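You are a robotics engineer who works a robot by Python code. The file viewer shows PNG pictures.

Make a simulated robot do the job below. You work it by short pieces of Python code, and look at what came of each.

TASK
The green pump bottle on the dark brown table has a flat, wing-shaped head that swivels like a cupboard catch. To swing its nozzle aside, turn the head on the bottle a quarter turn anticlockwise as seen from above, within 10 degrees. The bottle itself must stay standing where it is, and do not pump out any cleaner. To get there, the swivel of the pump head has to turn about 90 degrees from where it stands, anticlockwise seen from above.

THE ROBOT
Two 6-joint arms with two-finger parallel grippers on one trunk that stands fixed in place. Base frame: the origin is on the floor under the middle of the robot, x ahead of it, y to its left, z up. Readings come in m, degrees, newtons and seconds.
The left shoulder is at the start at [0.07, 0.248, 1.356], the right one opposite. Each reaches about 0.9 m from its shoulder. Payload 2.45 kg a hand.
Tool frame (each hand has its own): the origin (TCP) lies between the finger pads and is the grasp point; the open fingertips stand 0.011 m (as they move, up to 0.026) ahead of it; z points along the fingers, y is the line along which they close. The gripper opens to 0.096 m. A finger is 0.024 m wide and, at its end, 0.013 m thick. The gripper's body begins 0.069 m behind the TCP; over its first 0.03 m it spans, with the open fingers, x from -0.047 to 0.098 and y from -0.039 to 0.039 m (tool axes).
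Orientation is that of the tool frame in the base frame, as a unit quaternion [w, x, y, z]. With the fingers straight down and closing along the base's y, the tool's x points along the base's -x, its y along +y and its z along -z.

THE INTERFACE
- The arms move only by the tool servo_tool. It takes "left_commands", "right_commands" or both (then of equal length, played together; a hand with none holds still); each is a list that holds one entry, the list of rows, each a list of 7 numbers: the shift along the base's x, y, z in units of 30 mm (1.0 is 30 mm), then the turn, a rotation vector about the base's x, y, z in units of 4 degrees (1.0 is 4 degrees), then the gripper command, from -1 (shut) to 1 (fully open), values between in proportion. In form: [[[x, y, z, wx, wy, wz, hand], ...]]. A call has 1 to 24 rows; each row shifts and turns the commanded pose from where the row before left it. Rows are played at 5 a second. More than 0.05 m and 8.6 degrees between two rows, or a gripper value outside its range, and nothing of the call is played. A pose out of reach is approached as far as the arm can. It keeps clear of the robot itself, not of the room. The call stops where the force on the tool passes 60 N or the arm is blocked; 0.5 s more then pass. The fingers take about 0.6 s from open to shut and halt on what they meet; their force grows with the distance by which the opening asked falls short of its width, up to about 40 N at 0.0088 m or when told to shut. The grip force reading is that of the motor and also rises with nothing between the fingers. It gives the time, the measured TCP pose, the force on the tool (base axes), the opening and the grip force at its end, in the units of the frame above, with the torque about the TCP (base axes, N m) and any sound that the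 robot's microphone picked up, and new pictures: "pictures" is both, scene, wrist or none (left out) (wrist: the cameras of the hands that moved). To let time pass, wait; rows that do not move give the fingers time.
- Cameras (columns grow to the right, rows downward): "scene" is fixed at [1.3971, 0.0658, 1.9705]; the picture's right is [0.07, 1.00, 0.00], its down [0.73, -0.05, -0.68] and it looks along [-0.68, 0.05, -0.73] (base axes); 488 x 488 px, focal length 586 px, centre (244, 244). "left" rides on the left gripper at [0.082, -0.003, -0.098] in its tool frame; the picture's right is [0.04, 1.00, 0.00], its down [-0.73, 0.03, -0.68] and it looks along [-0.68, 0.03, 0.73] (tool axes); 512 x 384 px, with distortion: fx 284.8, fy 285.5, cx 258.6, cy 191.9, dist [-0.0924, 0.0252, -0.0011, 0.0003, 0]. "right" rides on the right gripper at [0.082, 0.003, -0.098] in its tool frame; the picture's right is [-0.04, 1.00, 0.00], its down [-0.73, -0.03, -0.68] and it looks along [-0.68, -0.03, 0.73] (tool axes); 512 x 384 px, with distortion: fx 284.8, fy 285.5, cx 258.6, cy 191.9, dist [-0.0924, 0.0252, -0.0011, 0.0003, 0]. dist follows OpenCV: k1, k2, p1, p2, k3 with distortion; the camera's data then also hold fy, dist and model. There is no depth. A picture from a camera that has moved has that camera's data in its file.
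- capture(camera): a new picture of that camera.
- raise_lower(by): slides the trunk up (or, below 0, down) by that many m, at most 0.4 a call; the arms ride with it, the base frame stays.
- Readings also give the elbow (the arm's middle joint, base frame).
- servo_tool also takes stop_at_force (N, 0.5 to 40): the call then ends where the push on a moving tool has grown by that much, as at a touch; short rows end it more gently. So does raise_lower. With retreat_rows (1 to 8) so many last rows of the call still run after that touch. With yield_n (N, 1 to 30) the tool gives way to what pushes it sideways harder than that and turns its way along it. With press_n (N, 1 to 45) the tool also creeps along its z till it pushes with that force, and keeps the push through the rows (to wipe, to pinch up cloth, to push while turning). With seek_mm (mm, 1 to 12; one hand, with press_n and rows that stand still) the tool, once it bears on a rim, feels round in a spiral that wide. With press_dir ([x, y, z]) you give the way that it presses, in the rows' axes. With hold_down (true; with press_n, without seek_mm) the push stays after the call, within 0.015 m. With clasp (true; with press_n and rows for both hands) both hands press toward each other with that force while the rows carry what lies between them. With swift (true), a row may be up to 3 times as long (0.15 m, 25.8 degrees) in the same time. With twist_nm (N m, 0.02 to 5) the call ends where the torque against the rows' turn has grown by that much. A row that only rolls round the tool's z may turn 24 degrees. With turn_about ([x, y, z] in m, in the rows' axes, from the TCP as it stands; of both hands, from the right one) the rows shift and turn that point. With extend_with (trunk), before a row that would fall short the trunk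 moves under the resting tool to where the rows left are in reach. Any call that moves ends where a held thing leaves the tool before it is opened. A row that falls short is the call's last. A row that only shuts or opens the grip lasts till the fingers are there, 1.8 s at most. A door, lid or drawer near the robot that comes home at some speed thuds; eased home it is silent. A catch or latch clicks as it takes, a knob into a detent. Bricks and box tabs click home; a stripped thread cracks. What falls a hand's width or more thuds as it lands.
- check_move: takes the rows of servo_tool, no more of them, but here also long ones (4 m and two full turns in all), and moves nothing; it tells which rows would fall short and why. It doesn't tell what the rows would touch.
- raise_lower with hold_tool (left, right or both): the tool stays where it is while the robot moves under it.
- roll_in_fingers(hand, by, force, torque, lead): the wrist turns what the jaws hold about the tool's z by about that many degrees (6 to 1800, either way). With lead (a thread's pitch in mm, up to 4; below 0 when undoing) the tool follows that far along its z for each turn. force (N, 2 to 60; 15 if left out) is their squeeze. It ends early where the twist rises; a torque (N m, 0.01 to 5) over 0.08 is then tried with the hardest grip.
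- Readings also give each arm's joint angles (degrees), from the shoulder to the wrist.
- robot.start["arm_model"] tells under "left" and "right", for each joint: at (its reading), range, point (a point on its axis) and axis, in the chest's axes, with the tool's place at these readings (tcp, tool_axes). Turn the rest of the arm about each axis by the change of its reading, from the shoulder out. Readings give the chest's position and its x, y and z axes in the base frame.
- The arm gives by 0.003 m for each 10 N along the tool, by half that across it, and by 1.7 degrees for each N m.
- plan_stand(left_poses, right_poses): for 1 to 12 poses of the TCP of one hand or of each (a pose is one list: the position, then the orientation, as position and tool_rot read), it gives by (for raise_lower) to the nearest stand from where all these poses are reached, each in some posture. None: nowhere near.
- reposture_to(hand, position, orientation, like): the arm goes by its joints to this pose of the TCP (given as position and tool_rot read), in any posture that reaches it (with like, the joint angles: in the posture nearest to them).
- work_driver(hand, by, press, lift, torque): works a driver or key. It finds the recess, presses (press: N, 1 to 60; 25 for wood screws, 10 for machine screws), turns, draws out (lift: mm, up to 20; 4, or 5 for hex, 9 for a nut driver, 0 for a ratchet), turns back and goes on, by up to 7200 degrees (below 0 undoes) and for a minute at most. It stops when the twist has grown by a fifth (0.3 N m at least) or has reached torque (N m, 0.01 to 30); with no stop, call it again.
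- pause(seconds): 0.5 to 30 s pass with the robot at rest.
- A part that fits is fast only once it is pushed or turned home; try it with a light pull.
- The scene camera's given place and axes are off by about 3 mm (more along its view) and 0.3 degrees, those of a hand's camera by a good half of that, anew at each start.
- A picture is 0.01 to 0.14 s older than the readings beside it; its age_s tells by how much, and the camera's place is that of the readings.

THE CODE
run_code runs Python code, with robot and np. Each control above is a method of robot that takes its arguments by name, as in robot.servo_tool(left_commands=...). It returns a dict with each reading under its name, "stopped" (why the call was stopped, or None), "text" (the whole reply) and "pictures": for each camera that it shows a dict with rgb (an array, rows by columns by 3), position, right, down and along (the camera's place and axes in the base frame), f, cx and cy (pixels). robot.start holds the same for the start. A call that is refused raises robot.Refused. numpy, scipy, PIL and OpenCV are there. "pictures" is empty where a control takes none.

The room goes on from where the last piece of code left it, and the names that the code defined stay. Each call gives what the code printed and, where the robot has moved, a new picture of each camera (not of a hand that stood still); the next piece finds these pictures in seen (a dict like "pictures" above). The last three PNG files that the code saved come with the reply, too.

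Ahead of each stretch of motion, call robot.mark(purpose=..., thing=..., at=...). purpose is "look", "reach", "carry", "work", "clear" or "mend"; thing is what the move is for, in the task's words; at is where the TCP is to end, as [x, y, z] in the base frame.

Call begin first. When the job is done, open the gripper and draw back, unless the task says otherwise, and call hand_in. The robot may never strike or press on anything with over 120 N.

Request:
begin()

```text
The code runs in /workdir/runs/start0.
t: 0.0
left_position: [0.388, 0.4871, 1.132]
left_tool_rot: [-0.002, 0.0, 1.0, 0.0]
left_ft_force: [0.0, 0.1, 0.0]
left_ft_torque: [-0.01, 0.0, -0.01]
left_width: 0.0959
left_grasp_force: 0.0
left_joint angles: [170.3, 80.9, 0.0, 121.5, -87.4, -77.0, 32.0]
left_elbow: [0.11, 0.6184, 1.4095]
right_position: [0.5641, -0.2477, 1.1888]
right_tool_rot: [-0.001, 0.0, 1.0, -0.001]
right_ft_force: [-0.2, -1.1, -0.5]
right_ft_torque: [0.02, 0.02, -0.01]
right_width: 0.0961
right_grasp_force: 0.1
right_joint angles: [139.2, 0.1, 0.0, 100.1, -0.1, -38.9, 0.0]
right_elbow: [0.3403, -0.2499, 1.6203]
trunk travel left (down, up): [-0.84, 0.0]
chest position: [0.0052, 0.0024, 1.355]
chest axes: [[1.0, 0.0, -0.0032], [0.0, 1.0, -0.0016], [0.0032, 0.0016, 1.0]]
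at 0 s; pictures: scene, right, left
```

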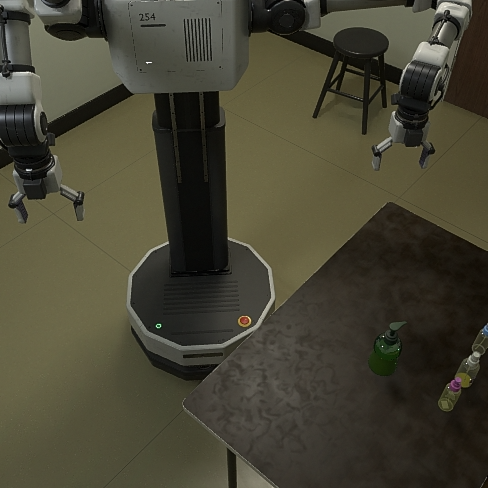

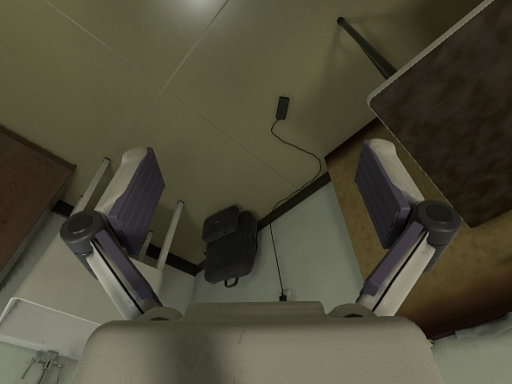

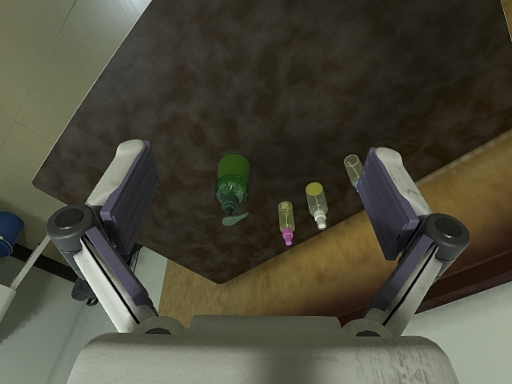

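```python
from PIL import Image
import cv2
print(robot.start.keys())
P=robot.start['pictures']
for k in P:
    print(k,{a:b for a,b in P[k].items() if a!='rgb'})
def crop(p,box,s,name,gain=1.0):
    im=Image.fromarray(np.clip(p['rgb'].astype(float)*gain,0,255).astype(np.uint8)).crop(box)
    im=im.resize((im.width*s,im.height*s),Image.BICUBIC); im.save(name)
crop(P['scene'],(350,300,430,390),10,'a.png',1.8)
crop(P['left'],(195,140,275,240),10,'b.png',1.8)
print(robot.start['arm_model'])
```

```text
dict_keys(['stopped', 'text', 't', 'left_position', 'left_tool_rot', 'left_ft_force', 'left_ft_torque', 'left_width', 'left_grasp_force', 'left_joint angles', 'left_elbow', 'right_position', 'right_tool_rot', 'right_ft_force', 'right_ft_torque', 'right_width', 'right_grasp_force', 'right_joint angles', 'right_elbow', 'trunk travel left (down, up)', 'chest position', 'chest axes', 'pictures', 'arm_model'])
scene {'position': array([1.3971, 0.0658, 1.9705]), 'right': array([0.0736, 0.9973, 0.    ]), 'down': array([ 0.7274, -0.0537, -0.6841]), 'along': array([-0.6822,  0.0503, -0.7294]), 'f': 586.2, 'cx': 244.0, 'cy': 244.0, 'age_s': 0.053}
right {'position': array([ 0.4817, -0.2427,  1.2855]), 'right': array([ 4.060e-02,  9.992e-01, -5.000e-04]), 'down': array([ 0.7344, -0.0295,  0.6782]), 'along': array([ 0.6776, -0.028 , -0.7349]), 'f': 284.8, 'cx': 258.6, 'cy': 191.9, 'fy': 285.5, 'dist': array([-0.0924,  0.0252, -0.0011,  0.0003,  0.    ]), 'model': 'radial', 'age_s': 0.037}
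left {'position': array([0.3072, 0.4829, 1.2289]), 'right': array([-4.020e-02,  9.992e-01, -4.000e-04]), 'down': array([0.7357, 0.0299, 0.6767]), 'along': array([ 0.6761,  0.0269, -0.7363]), 'f': 284.8, 'cx': 258.6, 'cy': 191.9, 'fy': 285.5, 'dist': array([-0.0924,  0.0252, -0.0011,  0.0003,  0.    ]), 'model': 'radial', 'age_s': 0.048}
{'left': {'at': [170.29, 80.86, 0.0, 121.49, -87.42, -77.03, 31.98], 'range': [[-66.0, 170.0], [-23.0, 147.0], [0.0, 0.0], [2.0, 144.0], [-164.0, 164.0], [-115.0, 115.0], [-172.0, 172.0]], 'point': [[0.0657, 0.1738, 0.0007], [0.0657, 0.2461, 0.0008], [0.0687, 0.3574, 0.0187], [0.1061, 0.617, 0.0552], [0.2052, 0.5918, 0.0344], [0.3802, 0.4827, -0.0129], [0.3804, 0.4829, -0.0679]], 'axis': [[0.0, -1.0, -0.0016], [-0.9862, -0.0003, 0.1655], [0.0, 0.0, 0.0], [-0.1634, 0.1604, -0.9734], [-0.8272, 0.5154, 0.2238], [-0.5297, -0.8482, -0.0046], [-0.0031, -0.0035, 1.0]], 'slides': [False, False, False, False, False, False, False], 'tcp': [0.3809, 0.4834, -0.2195], 'tool_axes': [[-1.0, 0.0001, -0.0031], [0.0001, 1.0, 0.0035], [0.0031, 0.0035, -1.0]]}, 'right': {'at': [139.15, 0.13, 0.0, 100.11, -0.1, -38.91, -0.01], 'range': [[-66.0, 170.0], [-23.0, 147.0], [0.0, 0.0], [2.0, 144.0], [-164.0, 164.0], [-115.0, 115.0], [-172.0, 172.0]], 'point': [[0.0657, -0.1781, 0.0002], [0.0657, -0.2504, 0.0001], [0.1392, -0.2508, 0.0856], [0.3341, -0.2516, 0.2649], [0.4211, -0.2516, 0.2074], [0.5549, -0.2512, 0.0434], [0.5552, -0.2511, -0.0116]], 'axis': [[0.0, -1.0, -0.0016], [0.7585, 0.001, -0.6516], [0.0, 0.0, 0.0], [0.0015, 1.0, 0.0033], [0.6323, 0.0016, -0.7747], [-0.0001, -1.0, -0.0022], [0.0055, 0.0022, -1.0]], 'slides': [False, False, False, False, False, False, False], 'tcp': [0.556, -0.2508, -0.1632], 'tool_axes': [[-1.0, -0.0001, -0.0055], [-0.0001, 1.0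, 0.0022], [0.0055, 0.0022, -1.0]]}}
at 0 s; pictures: a.png, b.png
```

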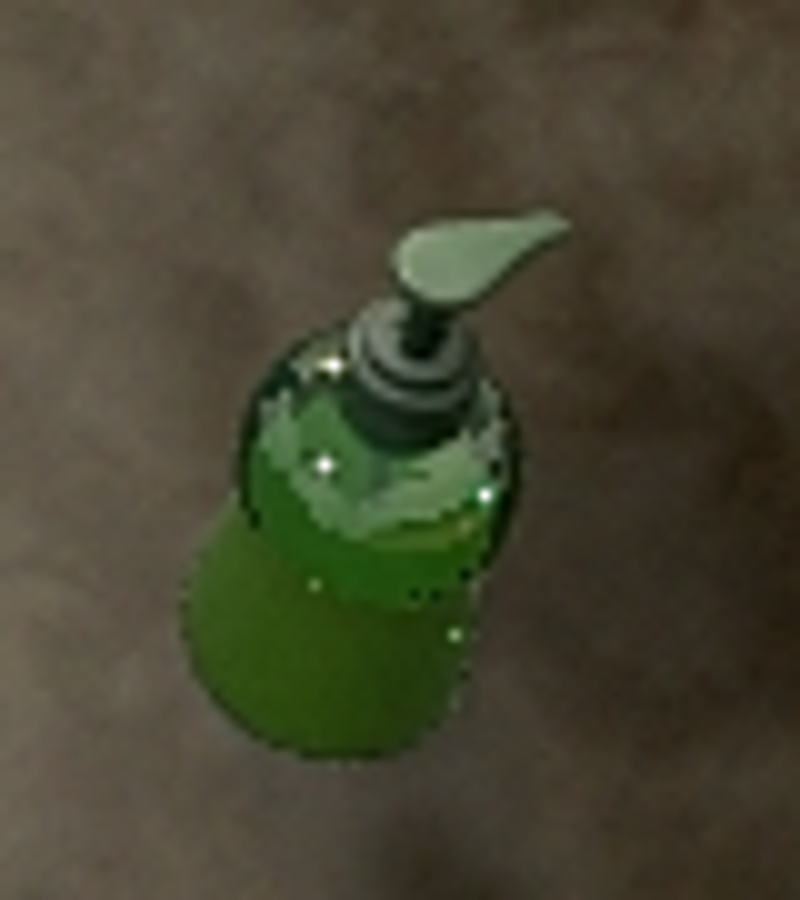

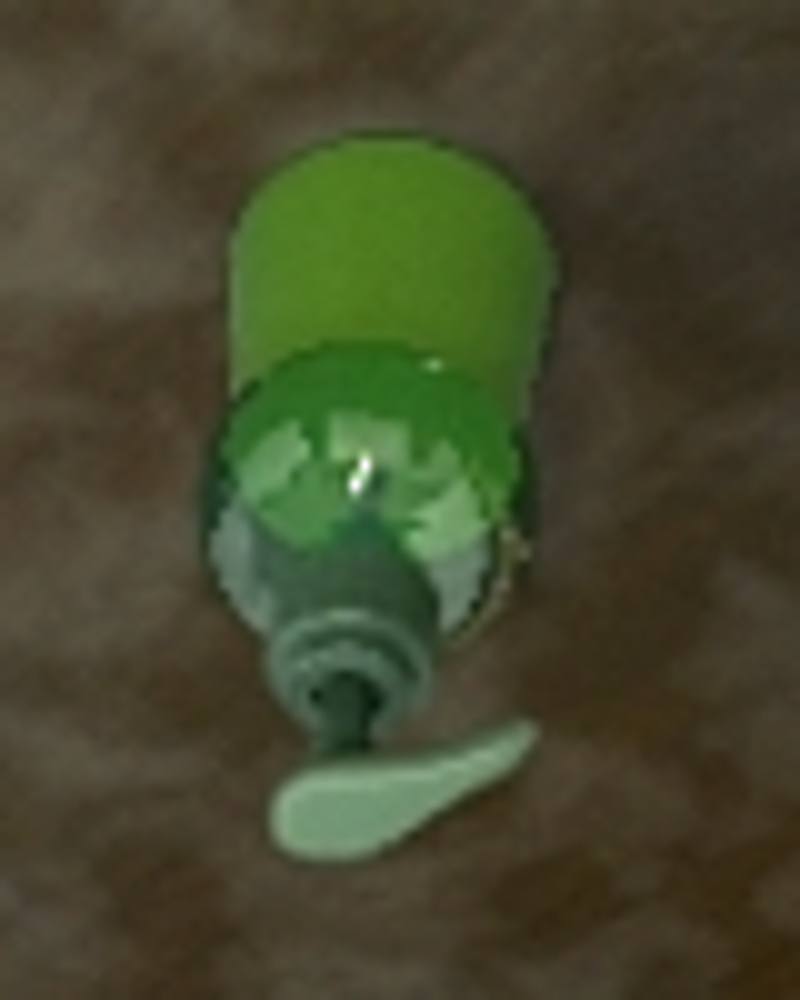

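```python
def ray(p,u,v):
    K=np.array([[p['f'],0,p['cx']],[0,p.get('fy',p['f']),p['cy']],[0,0,1]])
    d=p.get('dist',None)
    xy=cv2.undistortPoints(np.array([[[u,v]]],float),K,None if d is None else np.array(d))[0,0]
    r=xy[0]*np.array(p['right'])+xy[1]*np.array(p['down'])+np.array(p['along'])
    return np.array(p['position']),r/np.linalg.norm(r)
def tri(rs):
    A=np.zeros((3,3));b=np.zeros(3)
    for o,d in rs:
        M=np.eye(3)-np.outer(d,d);A+=M;b+=M@o
    x=np.linalg.solve(A,b)
    return x,[np.linalg.norm(np.cross(x-o,d)) for o,d in rs]
def onz(p,u,v,z):
    o,d=ray(p,u,v);return o+d*(z-o[2])/d[2]
def proj(p,X):
    X=np.atleast_2d(X)-np.array(p['position'])
    Xc=np.stack([X@p['right'],X@p['down'],X@p['along']],1)
    K=np.array([[p['f'],0,p['cx']],[0,p.get('fy',p['f']),p['cy']],[0,0,1]])
    d=p.get('dist',np.zeros(5))
    return cv2.projectPoints(Xc,np.zeros(3),np.zeros(3),K,np.array(d))[0][:,0]
np.set_printoptions(precision=4,suppress=True)
S,L=P['scene'],P['left']
for n,a,b in [('head',(394.2,326.0),(228.2,221.0)),('tip',(406.6,322.2),(248.4,212.8)),('collar',(391.5,335.0),(230.0,207.5)),('tablecorner',(183,404),(32,182)),('base',(382.7,362.5),(234.3,167))]:
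    print(n,tri([ray(S,*a),ray(L,*b)]))
crop(S,(170,180,488,488),3,'a.png',1.8)
crop(L,(0,0,512,384),2,'b.png',1.5)
```

```text
head (array([0.6729, 0.448 , 0.907 ]), [np.float64(0.0023502915289099566), np.float64(0.002350291528909967)])
tip (array([0.6595, 0.4814, 0.8989]), [np.float64(0.0018523203443979524), np.float64(0.0018523203443978006)])
collar (array([0.6739, 0.4482, 0.8738]), [np.float64(0.001993555643051301), np.float64(0.0019935556430513424)])
tablecorner (array([ 0.7396, -0.0276,  0.7488]), [np.float64(0.0031819554613950482), np.float64(0.0031819554613949507)])
base (array([0.6728, 0.4487, 0.7574]), [np.float64(0.002155070823124381), np.float64(0.002155070823124353)])
at 0 s; pictures: a.png, b.png
```

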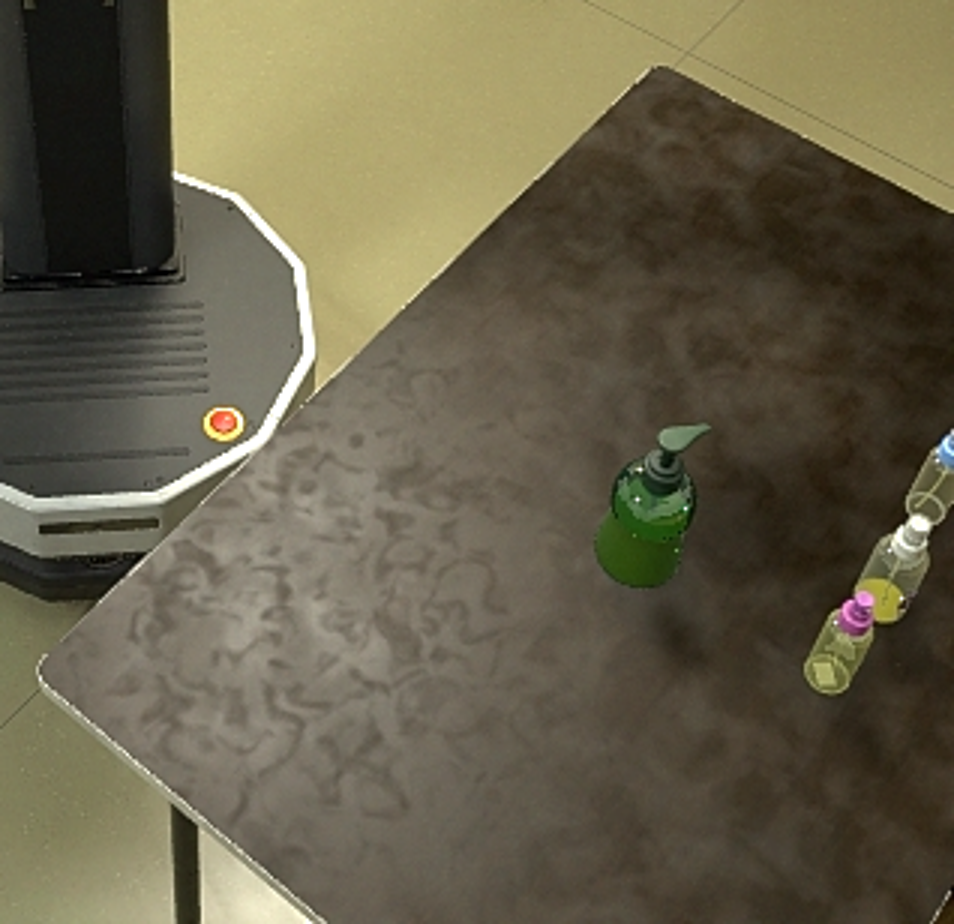

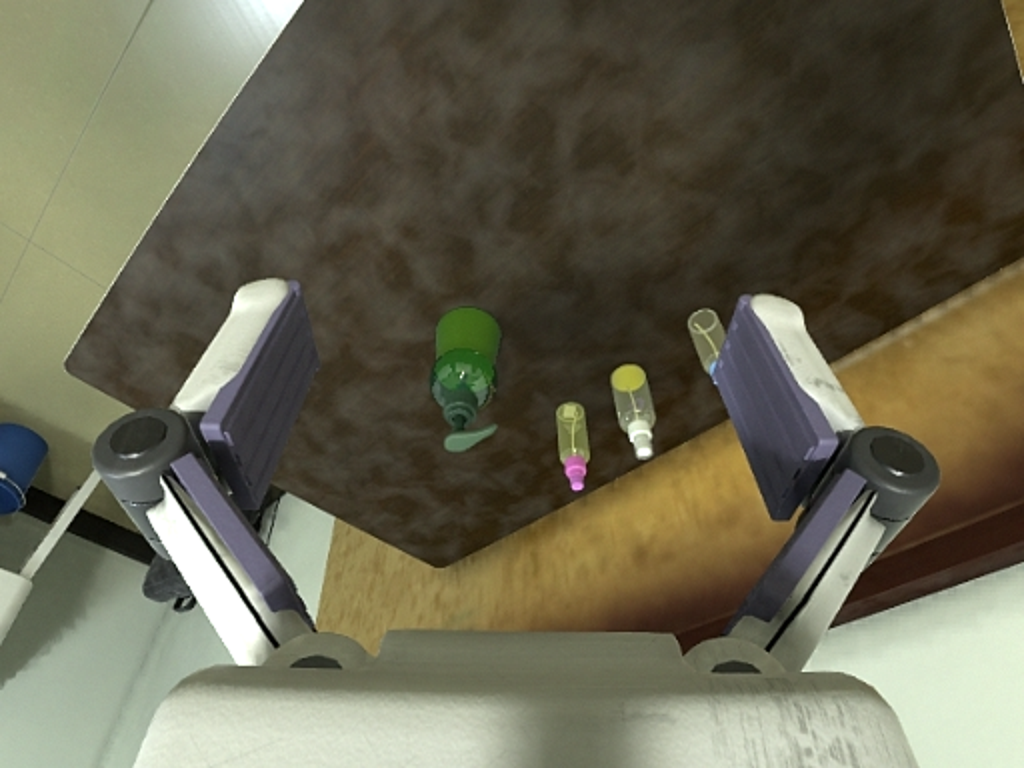

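```python
from scipy.spatial.transform import Rotation as R
def q2R(q): return R.from_quat([q[1],q[2],q[3],q[0]])
def R2q(r): 
    q=r.as_quat(); return [float(q[3]),float(q[0]),float(q[1]),float(q[2])]
R0=q2R([0,0,1,0])
def down(yaw): return R.from_euler('z',yaw,degrees=True)*R0
poses=[[0.673,0.448,z]+R2q(down(y)) for z in (0.97,0.90) for y in (-68,-23,22)]
print(robot.plan_stand(left_poses=poses))
def rowto(p0,r0,p1,r1,g):
    return list((np.array(p1)-np.array(p0))/0.03)+list((r1*r0.inv()).as_rotvec(degrees=True)/4)+[g]
st=robot.start
p0=st['left_position'];r0=q2R(st['left_tool_rot'])
rows=[rowto(p0,r0,[.673,.448,.97],down(-68),0),[0,0,-.07/.03,0,0,0,0],[0,0,0,0,0,22.5,0]]
print(robot.check_move(left_commands=[rows])['text'])
# could the right hand steady the body?
for ang in (50,70,90):
  for pitch in (0,20):
    a=np.radians(ang);pp=np.radians(pitch)
    z=np.array([np.cos(a)*np.cos(pp),np.sin(a)*np.cos(pp),-np.sin(pp)]);y=np.array([np.sin(a),-np.cos(a),0]);x=np.cross(y,z)
    rr=R.from_matrix(np.stack([x,y,z],1))
    print(ang,pitch,x,robot.plan_stand(right_poses=[[0.673,0.448,0.80]+R2q(rr)])['text'])
```

```text
{'stopped': None, 'text': 'by: -0.2', 'by': -0.2, 'pictures': {}}
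every row is in reach
50 0 [0. 0. 1.] by: None
50 20 [0.2198 0.262  0.9397] by: None
70 0 [0. 0. 1.] by: None
70 20 [0.117  0.3214 0.9397] by: None
90 0 [0. 0. 1.] by: None
90 20 [0.     0.342  0.9397] by: None
at 0 s; pictures: scene
```

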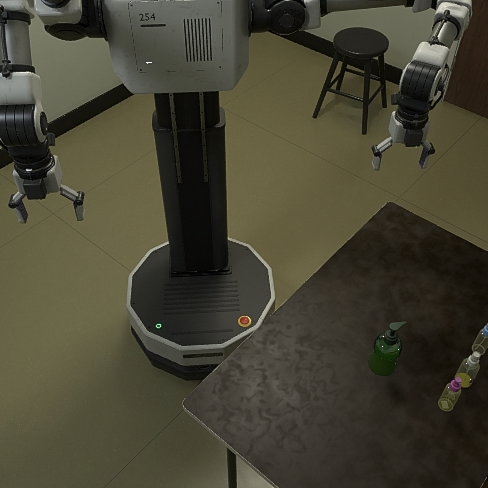

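```python
def avg(cam,n=8):
    ps=[robot.capture(camera=cam)['pictures'][cam] for i in range(n)]
    p=dict(ps[-1]);p['rgb']=np.mean([q['rgb'].astype(float) for q in ps],0);return p
S0=avg('scene');L0=avg('left')
def path(p0,r0,p1,r1,g0,g1,n):
    s=np.linspace(0,1,n+1);s=s*s*(3-2*s)
    dp=(np.array(p1)-np.array(p0))/0.03;dw=(r1*r0.inv()).as_rotvec(degrees=True)/4
    return [[float(v) for v in list(dp*(s[i+1]-s[i]))+list(dw*(s[i+1]-s[i]))+[g0+(g1-g0)*s[i+1]]] for i in range(n)]
robot.mark(purpose='reach',thing='pump head of the green bottle',at=[0.673,0.448,0.96])
r=robot.raise_lower(by=-0.15);print(r['text'])
rows=path(r['left_position'],q2R(r['left_tool_rot']),[0.673,0.448,0.96],down(-68),1,0.15,14)
c=robot.check_move(left_commands=[rows]);print(c['text'])
if 'every row' in c['text']:
    r=robot.servo_tool(left_commands=[rows]);print(r['text'])
```

```text
t: 2.4
left_position: [0.3881, 0.4863, 0.9815]
left_tool_rot: [-0.002, 0.0, 1.0, -0.001]
left_ft_force: [0.4, -0.6, 0.0]
left_ft_torque: [0.04, -0.03, -0.01]
left_width: 0.0959
left_grasp_force: 0.1
left_joint angles: [170.4, 80.8, 0.0, 121.4, -87.2, -77.1, 31.8]
left_elbow: [0.1074, 0.6183, 1.2588]
right_position: [0.5628, -0.2461, 1.0403]
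right_tool_rot: [-0.001, 0.0, 1.0, -0.001]
right_ft_force: [0.1, 0.6, 0.1]
right_ft_torque: [0.0, -0.01, 0.03]
right_width: 0.0961
right_grasp_force: 0.0
right_joint angles: [139.2, 0.1, 0.0, 100.0, -0.2, -39.1, 0.1]
right_elbow: [0.3388, -0.2487, 1.4693]
trunk travel left (down, up): [-0.69, 0.15]
chest position: [0.0042, 0.0016, 1.2046]
chest axes: [[1.0, 0.0, -0.0029], [0.0, 1.0, -0.0015], [0.0029, 0.0015, 1.0]]
every row is in reach
t: 6.4
left_position: [0.6707, 0.449, 0.9607]
left_tool_rot: [0.002, 0.559, 0.829, -0.001]
left_ft_force: [-0.6, 0.6, -0.3]
left_ft_torque: [0.01, 0.0, -0.01]
left_width: 0.0557
left_grasp_force: 0.1
left_joint angles: [115.2, 20.9, 0.0, 59.6, -10.4, -54.3, -81.1]
left_elbow: [0.3994, 0.3832, 1.3276]
right_position: [0.5625, -0.2481, 1.0391]
right_tool_rot: [-0.001, 0.0, 1.0, -0.001]
right_ft_force: [0.6, -0.3, -0.2]
right_ft_torque: [0.01, -0.01, 0.02]
right_width: 0.0961
right_grasp_force: 0.1
right_joint angles: [139.4, -0.1, 0.0, 100.4, 0.0, -38.9, 0.0]
right_elbow: [0.3377, -0.2468, 1.4697]
left joints allow a turn about the tool's z of: [90.0, -250.0]
trunk travel left (down, up): [-0.69, 0.15]
chest position: [0.0046, 0.0017, 1.2044]
chest axes: [[1.0, 0.0, -0.0045], [0.0, 1.0, -0.0008], [0.0045, 0.0008, 1.0]]
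at 6 s; pictures: scene, right, left
```

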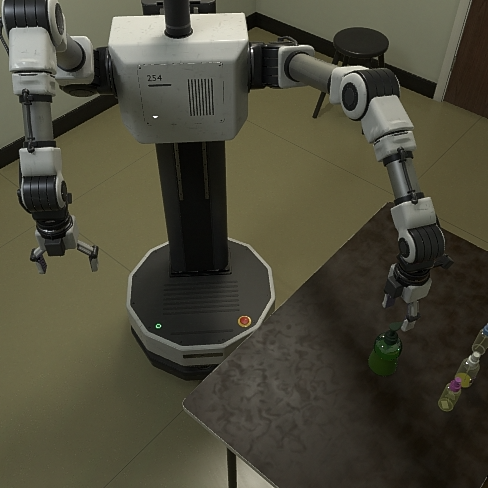

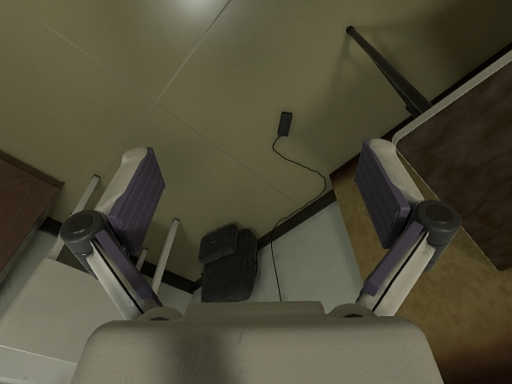

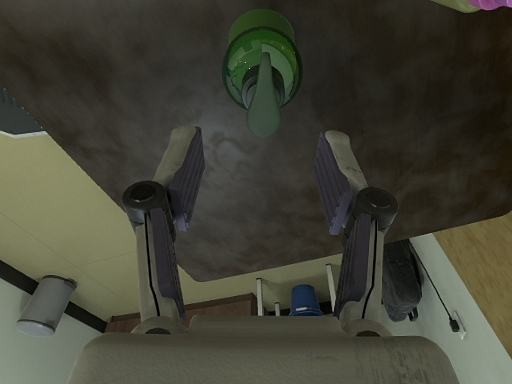

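```python
L1=avg('left');r1=r
crop(L1,(205,0,325,150),7,'a.png',2.0)
crop(L0,(195,140,275,240),10,'b.png',2.0)
crop(S0,(350,300,430,390),10,'c.png',2.0)
print({a:b for a,b in L1.items() if a!='rgb'})
print(proj(L1,[[.6729,.448,.907],[.6595,.4814,.8989],[.673,.448,.75]]))
```

```text
{'position': array([0.6358, 0.5213, 1.0583]), 'right': array([0.9129, 0.4084, 0.0003]), 'down': array([ 0.2985, -0.668 ,  0.6817]), 'along': array([ 0.2786, -0.6221, -0.7316]), 'f': 284.8, 'cx': 258.6, 'cy': 191.9, 'fy': 285.5, 'dist': array([-0.0924,  0.0252, -0.0011,  0.0003,  0.    ]), 'model': 'radial', 'age_s': 0.019}
[[265.2135 118.4356]
 [268.5904  50.3383]
 [262.5101  43.0981]]
at 6 s; pictures: a.png, b.png, c.png
```

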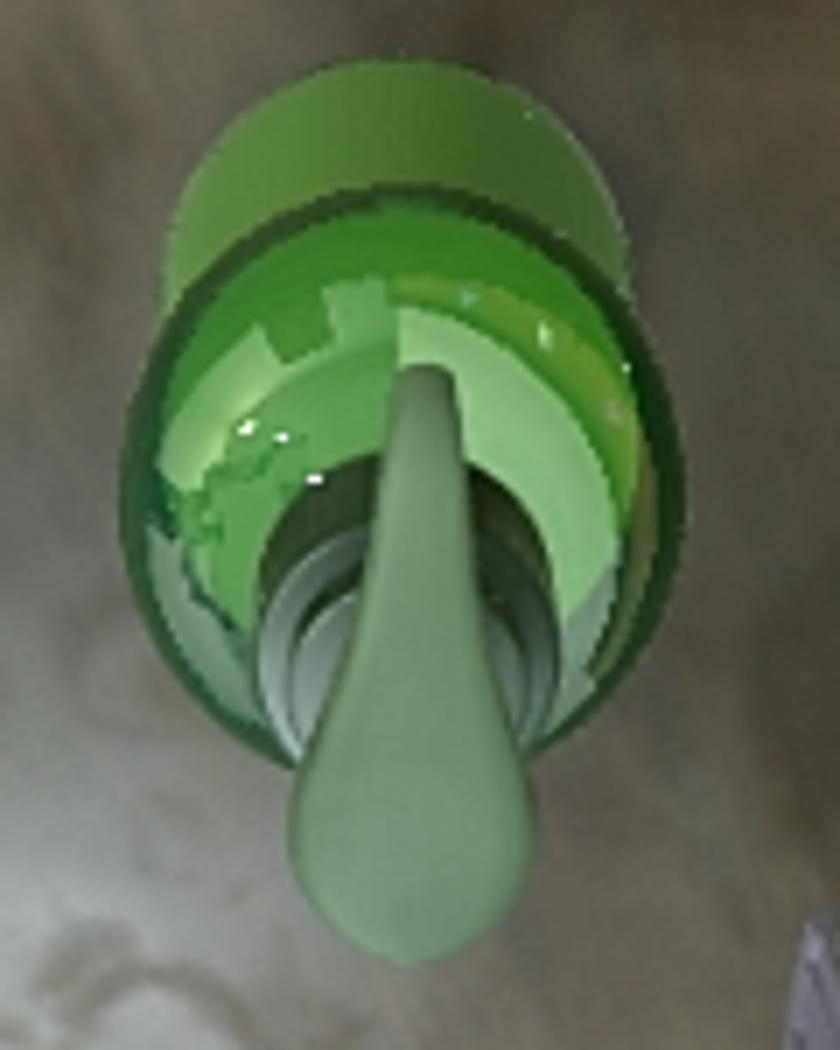

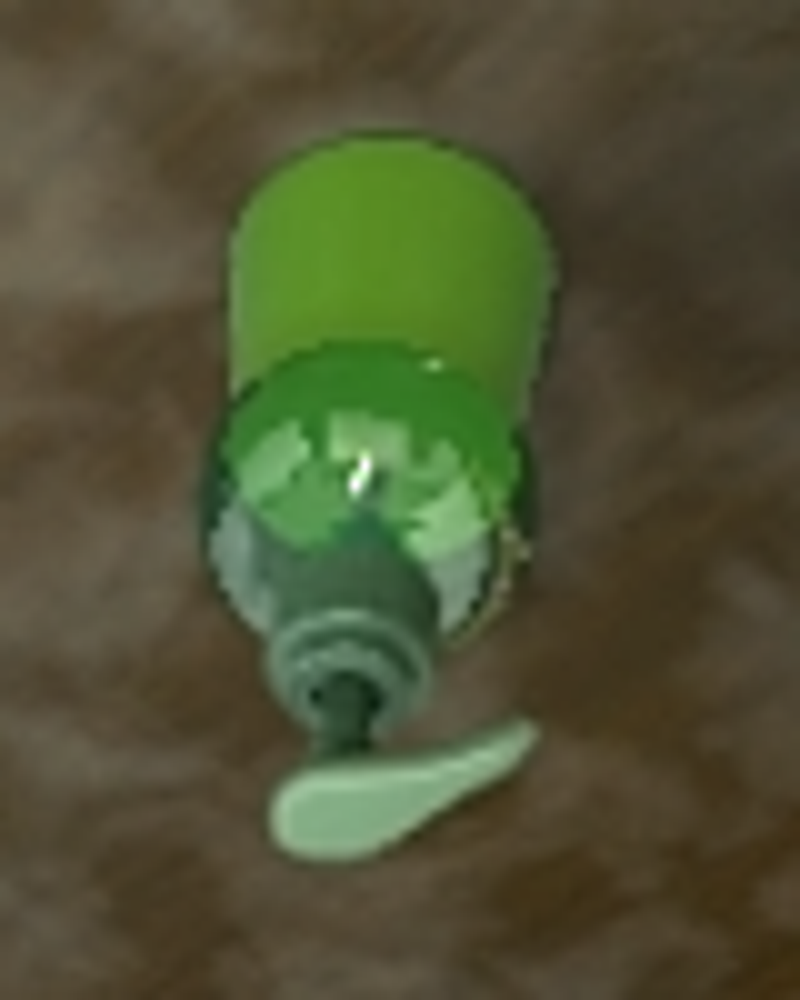

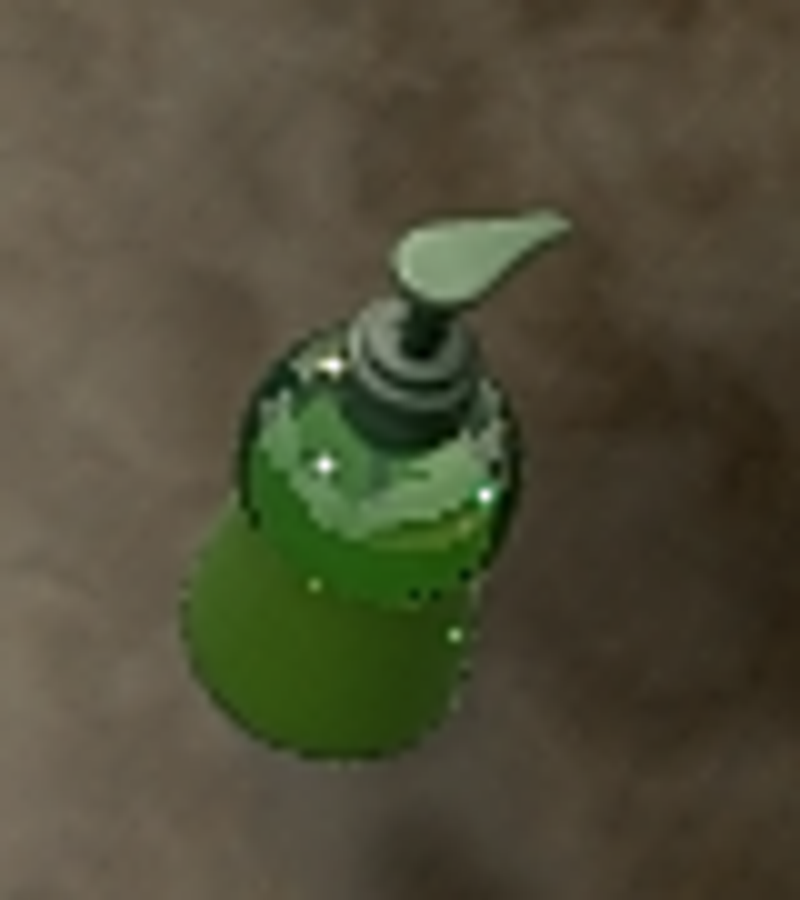

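```python
for n,a,b,c in [('head',(394.2,326.0),(228.2,221.2),(264.0,119.3)),('tip',(406.6,322.0),(248.3,212.6),(266.0,52.6)),('collar',(391.5,334.2),(229.8,209.0),(263.6,98.5))]:
    print(n,tri([ray(S0,*a),ray(L0,*b),ray(L1,*c)]),tri([ray(L0,*b),ray(L1,*c)]),tri([ray(S0,*a),ray(L1,*c)]))
for z in (0.903,0.907,0.911):
    a=onz(L1,205+289/7,835/7,z);b=onz(L1,205+537/7,835/7,z);c=onz(L1,205+408/7,966/7,z);t=onz(L1,266,52.3,z-0.007)
    m=(a+b)/2
    print(z,m,np.linalg.norm(a-b),c,np.linalg.norm(c-m),t,np.degrees(np.arctan2(*(t-m)[1::-1])))
tcp=np.array(r1['left_position']);Rt=q2R(r1['left_tool_rot'])
w=r1['left_width']/2
pts=[tcp+Rt.apply([x,y,z]) for y in(-w,w) for x in(-.012,.012) for z in (0.021,-0.02)]
uv=proj(L1,pts);print(uv)
im=cv2.resize(np.clip(L1['rgb']*2,0,255).astype(np.uint8)[100:260,130:400],None,fx=4,fy=4,interpolation=cv2.INTER_CUBIC)
for u,v in uv: cv2.circle(im,(int((u-130)*4),int((v-100)*4)),3,(255,0,0),-1)
Image.fromarray(im).save('a.png')
```

```text
head (array([0.6728, 0.4478, 0.9073]), [np.float64(0.0025181755085919182), np.float64(0.002090582882000114), np.float64(0.0005186255229023342)]) (array([0.673 , 0.4461, 0.9059]), [np.float64(0.0005572080729742546), np.float64(0.0005572080729743253)]) (array([0.673 , 0.449 , 0.9083]), [np.float64(0.0013716386997353288), np.float64(0.0013716386997351217)])
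tip (array([0.6589, 0.4809, 0.8993]), [np.float64(0.0024555530806417303), np.float64(0.0015923966485081582), np.float64(0.0009646277945892598)]) (array([0.6589, 0.4796, 0.8983]), [np.float64(7.638761682926799e-05), np.float64(7.63876168293097e-05)]) (array([0.6594, 0.4816, 0.9008]), [np.float64(0.001560317434438649), np.float64(0.001560317434438582)])
collar (array([0.6736, 0.4475, 0.8775]), [np.float64(0.0021946930043148637), np.float64(0.0012928217967370312), np.float64(0.0010105529205767932)]) (array([0.673 , 0.4465, 0.8774]), [np.float64(0.0002301883326287457), np.float64(0.0002301883326288446)]) (array([0.6737, 0.4482, 0.878 ]), [np.float64(0.001549257904656163), np.float64(0.0015492579046558425)])
0.903 [0.6735 0.4453 0.903 ] 0.021451025532431025 [0.6786 0.4331 0.903 ] 0.013235548691504553 [0.6591 0.4792 0.896 ] 112.94673084926934
0.907 [0.6725 0.4472 0.907 ] 0.020898520045439975 [0.6775 0.4353 0.907 ] 0.012894645956372491 [0.6585 0.4802 0.9   ] 112.93778410938897
0.911 [0.6715 0.4492 0.911 ] 0.020346014558448724 [0.6764 0.4376 0.911 ] 0.01255374322124037 [0.6579 0.4813 0.904 ] 112.92832266098777
[[209.1403 165.1509]
 [196.7504 224.8669]
 [205.1884 124.3826]
 [189.3292 181.3496]
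 [314.6486 168.2186]
 [328.4529 227.9554]
 [322.9985 128.2562]
 [341.7187 185.5569]]
at 6 s; pictures: a.png
```

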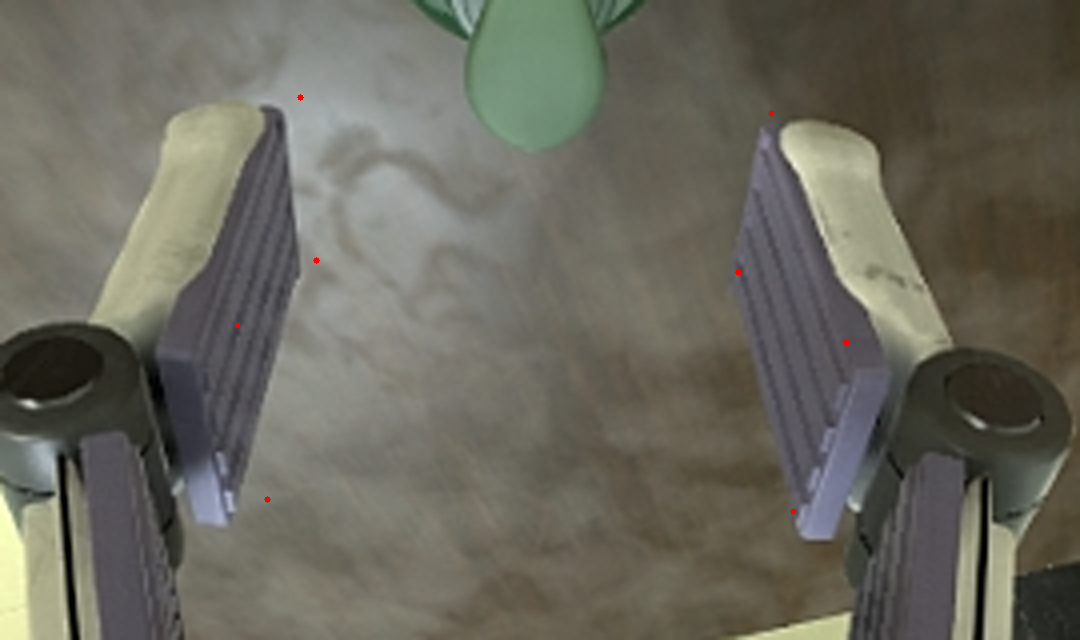

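```python
G=[0.6738,0.4473,0.911]
robot.mark(purpose='reach',thing='pump head of the green bottle',at=G)
rows=path(r['left_position'],q2R(r['left_tool_rot']),G,down(-67.2),0.15,-0.2,6)
r=robot.servo_tool(left_commands=[rows]);print(r['text'])
L2=avg('left');r2=r
crop(L2,(180,20,340,230),5,'a.png',2.0)
print(proj(L2,[[.6728,.4466,.907]]))
```

```text
t: 7.9
left_position: [0.6723, 0.4462, 0.9116]
left_tool_rot: [0.002, 0.556, 0.831, 0.001]
left_ft_force: [-0.4, 0.2, 0.1]
left_ft_torque: [0.0, -0.02, -0.01]
left_width: 0.0402
left_grasp_force: 0.0
left_joint angles: [109.3, 20.3, 0.0, 57.4, -8.2, -50.6, -81.5]
left_elbow: [0.411, 0.3777, 1.294]
right_position: [0.5626, -0.2482, 1.0391]
right_tool_rot: [-0.001, 0.0, 1.0, -0.001]
right_ft_force: [-0.3, 0.8, -0.6]
right_ft_torque: [0.01, 0.02, -0.02]
right_width: 0.0961
right_grasp_force: 0.1
right_joint angles: [139.4, -0.1, 0.0, 100.4, 0.0, -38.8, 0.1]
right_elbow: [0.3377, -0.2468, 1.4697]
left joints allow a turn about the tool's z of: [90.0, -250.0]
trunk travel left (down, up): [-0.69, 0.15]
chest position: [0.0048, 0.0017, 1.2043]
chest axes: [[1.0, 0.0, -0.0046], [0.0, 1.0, -0.0008], [0.0046, 0.0008, 1.0]]
[[260.7805 172.2436]]
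at 8 s; pictures: scene, left, a.png
```

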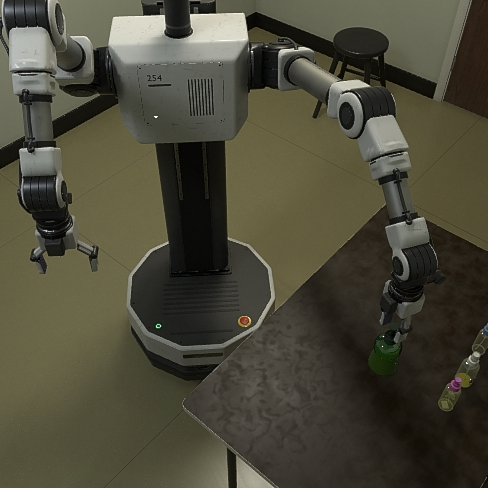

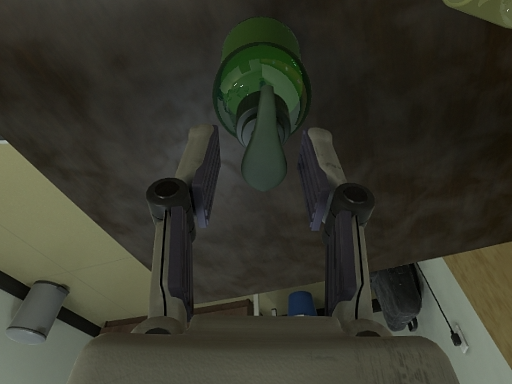

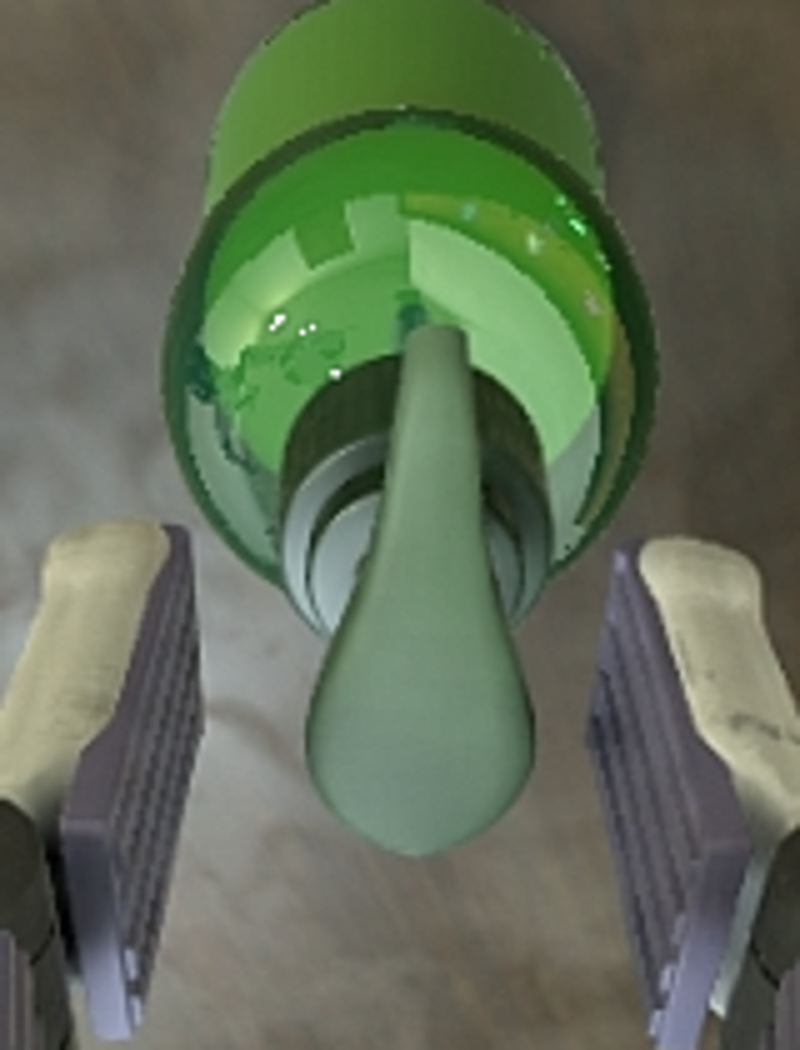

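```python
print(tri([ray(L0,228.2,221.2),ray(L1,264.0,119.3),ray(L2,264.2,169.6)]))
print('back',tri([ray(L1,205+408/7,966/7),ray(L2,180+416/5,20+856/5)]))
print('tip',tri([ray(L1,266,52.3),ray(L2,180+437/5,20+326/5)]))
print('collar',tri([ray(L0,229.8,209.0),ray(L1,263.6,98.5),ray(L2,180+418/5,20+572/5)]))
tcp=np.array(r2['left_position']);Rt=q2R(r2['left_tool_rot'])
for z in (0.905,0.907):
    X=onz(L2,264.2,169.6,z);print(X,Rt.inv().apply(X-tcp))
# circle fit on collar rim & bottle base to locate the true axis
crop(L2,(228,80,300,160),12,'a.png',3.0)
crop(L2,(205,5,320,110),9,'b.png',2.5)
```

```text
(array([0.674 , 0.4461, 0.9048]), [np.float64(0.0008409959358065997), np.float64(0.0008972187379670938), np.float64(0.0009319576899297303)])
back (array([0.6785, 0.4353, 0.9062]), [np.float64(0.0008635760791094448), np.float64(0.000863576079109466)])
tip (array([0.661 , 0.4771, 0.8867]), [np.float64(0.0007195234675939676), np.float64(0.0007195234675941061)])
collar (array([0.6738, 0.4468, 0.8759]), [np.float64(0.0008576030089362254), np.float64(0.0008989787511832914), np.float64(0.001372169106891605)])
[0.6743 0.4472 0.905 ] [0.0002 0.0022 0.0066]
[0.6736 0.4487 0.907 ] [0.0018 0.0021 0.0046]
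at 8 s; pictures: a.png, b.png
```

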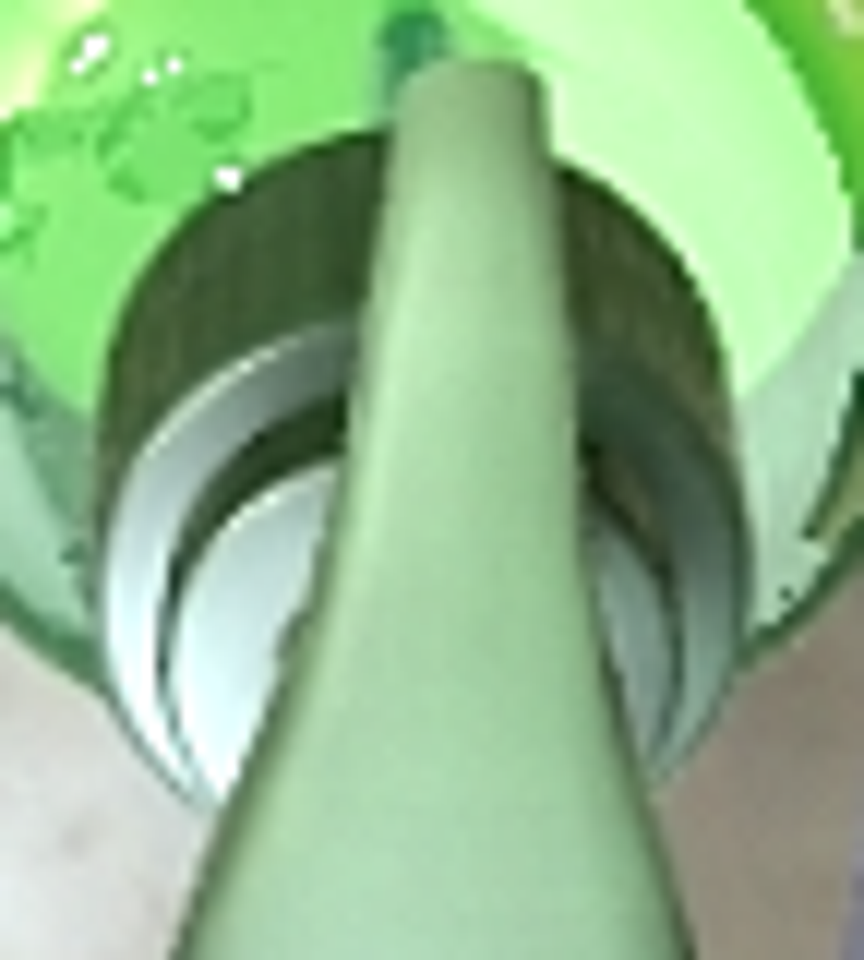

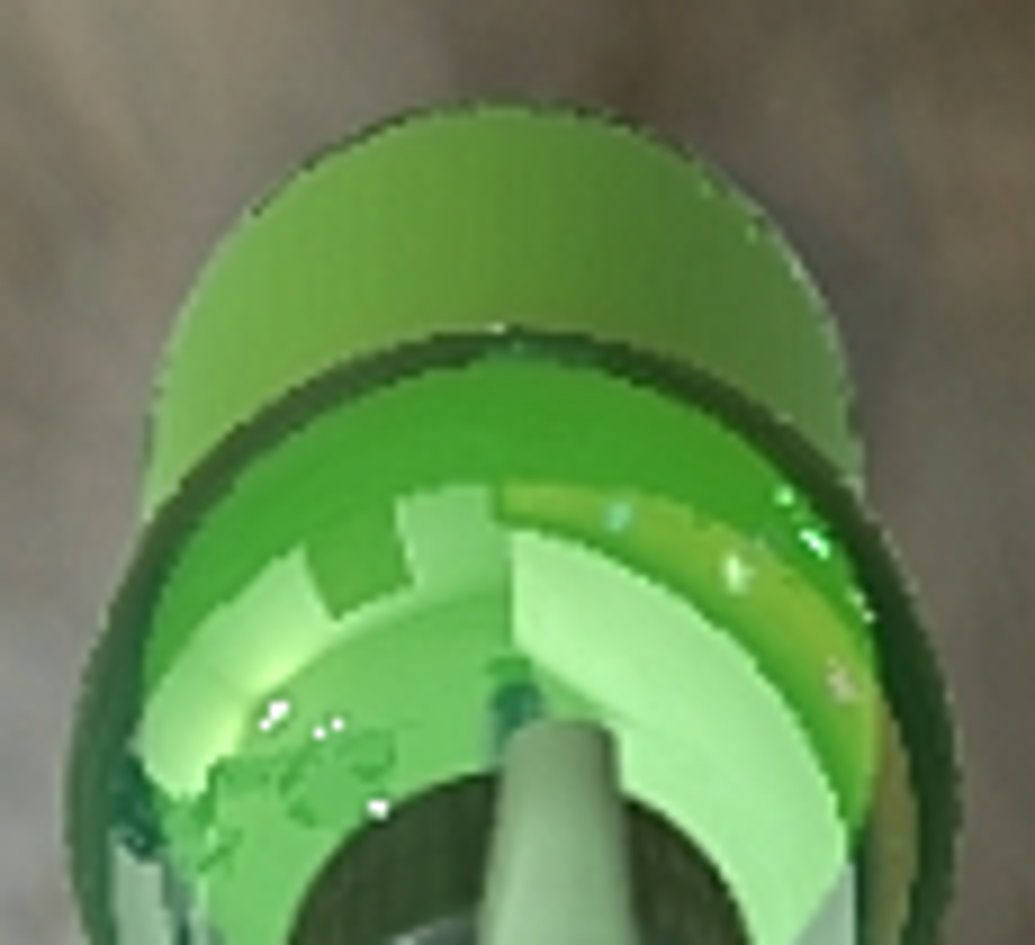

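```python
d=Rt.apply([0.0004,0.0022,0]);d[2]=0
robot.mark(purpose='reach',thing='pump head of the green bottle',at=[float(v) for v in tcp+d])
h=[float(v) for v in d/0.03/2]
rows=[h+[0,0,0,-0.28],h+[0,0,0,-0.38],[0]*6+[-0.48],[0]*6+[-0.58],[0]*6+[-0.67],[0]*6+[-0.67],[0]*6+[-0.67]]
r=robot.servo_tool(left_commands=[rows]);print(r['text'])
L3=avg('left',16);r3=r
crop(L3,(180,0,340,210),5,'a.png',2.0)
crop(L3,(228,70,300,150),12,'b.png',3.0)
```

```text
t: 10.1
left_position: [0.6743, 0.4483, 0.9119]
left_tool_rot: [0.0, 0.553, 0.833, 0.001]
left_ft_force: [0.5, -0.9, -0.5]
left_mean force: [-0.01, -0.07, 0.1]
left_ft_torque: [0.0, -0.03, -0.02]
left_width: 0.0204
left_grasp_force: 15.0
left_joint angles: [109.0, 20.3, 0.0, 56.4, -8.2, -51.4, -81.3]
left_elbow: [0.4125, 0.3793, 1.2909]
right_position: [0.5627, -0.248, 1.039]
right_tool_rot: [-0.001, 0.0, 1.0, -0.001]
right_ft_force: [-0.4, -0.3, -0.4]
right_mean force: [0.05, -0.03, -0.17]
right_ft_torque: [0.01, -0.04, -0.01]
right_width: 0.0961
right_grasp_force: 0.1
right_joint angles: [139.4, -0.1, 0.0, 100.4, 0.0, -38.8, 0.1]
right_elbow: [0.3377, -0.2468, 1.4697]
left joints allow a turn about the tool's z of: [90.0, -250.0]
trunk travel left (down, up): [-0.69, 0.15]
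chest position: [0.005, 0.0018, 1.2043]
chest axes: [[1.0, 0.0, -0.0048], [0.0, 1.0, -0.0009], [0.0048, 0.0009, 1.0]]
at 10 s; pictures: scene, left, a.png, b.png
```

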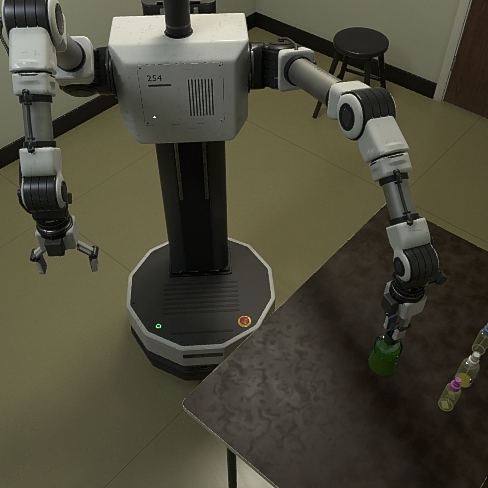

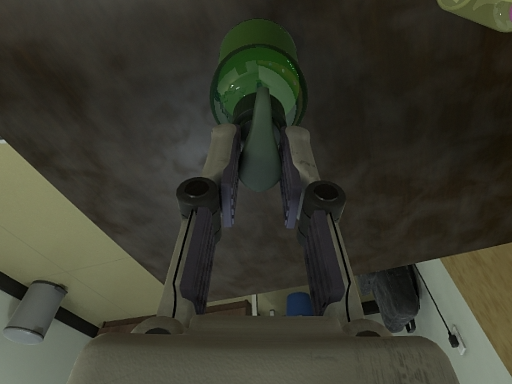

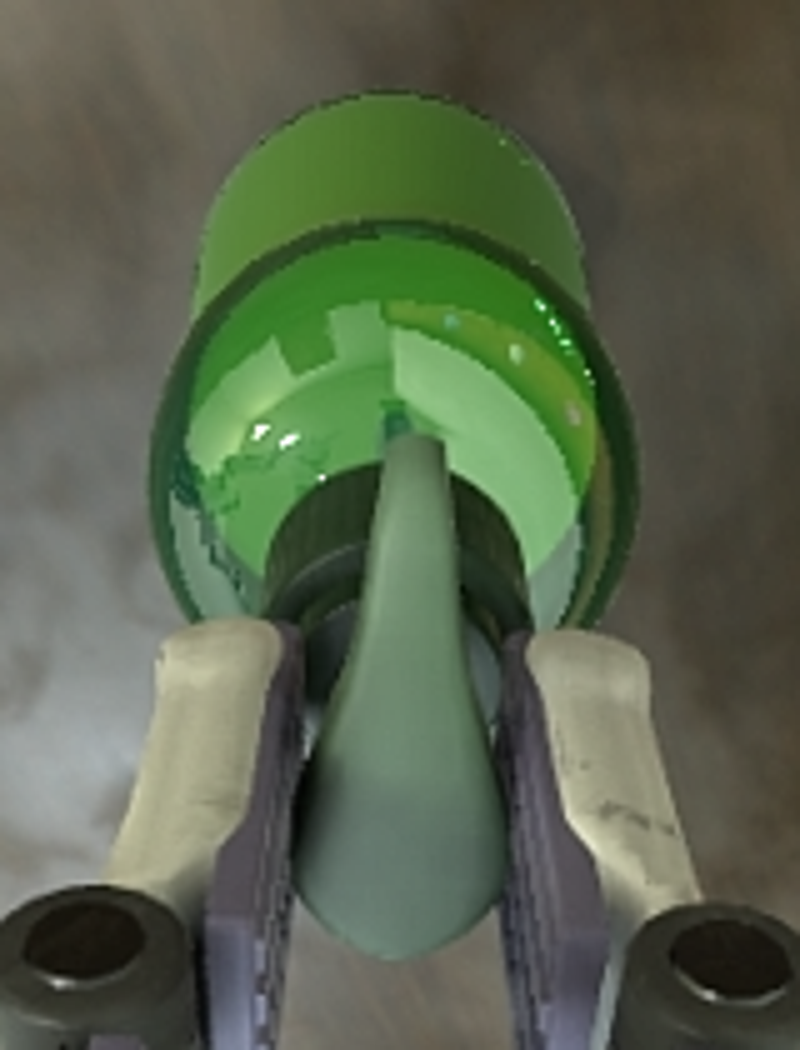

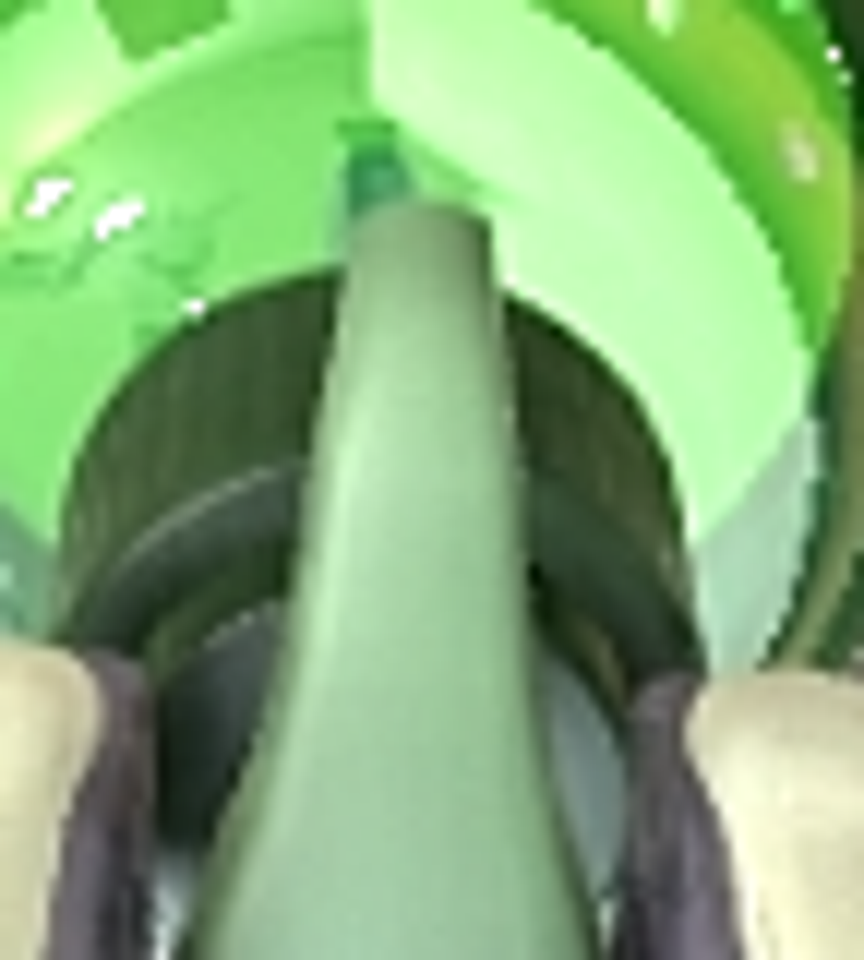

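```python
from scipy.ndimage import map_coordinates, gaussian_filter1d, gaussian_filter
L3=avg('left',32)
def hp(p,box,s,name,k=25):
    g=p['rgb'].mean(2);h=g-gaussian_filter(g,1.5)
    im=Image.fromarray(np.clip(128+k*h,0,255).astype(np.uint8)).crop(box);im.resize((im.width*s,im.height*s),Image.BICUBIC).save(name)
hp(L3,(205,10,315,135),8,'a.png',50)
def ring(c,rad,z,angs): 
    a=np.radians(angs);return np.stack([c[0]+rad*np.cos(a),c[1]+rad*np.sin(a),np.full(len(a),z)],1)
c3=onz(L3,259.8,116.0,0.876);print(c3)
im=cv2.resize(np.clip(L3['rgb']*3,0,255).astype(np.uint8)[70:150,228:300],None,fx=12,fy=12,interpolation=cv2.INTER_CUBIC)
for z in (0.857,0.872):
    for u,v in proj(L3,ring(c3,0.0146,z,np.arange(20,210,10))): cv2.circle(im,(int((u-228)*12),int((v-70)*12)),3,(255,0,0),-1)
Image.fromarray(im).save('b.png')
```

```text
[0.6698 0.4585 0.876 ]
at 10 s; pictures: a.png, b.png
```

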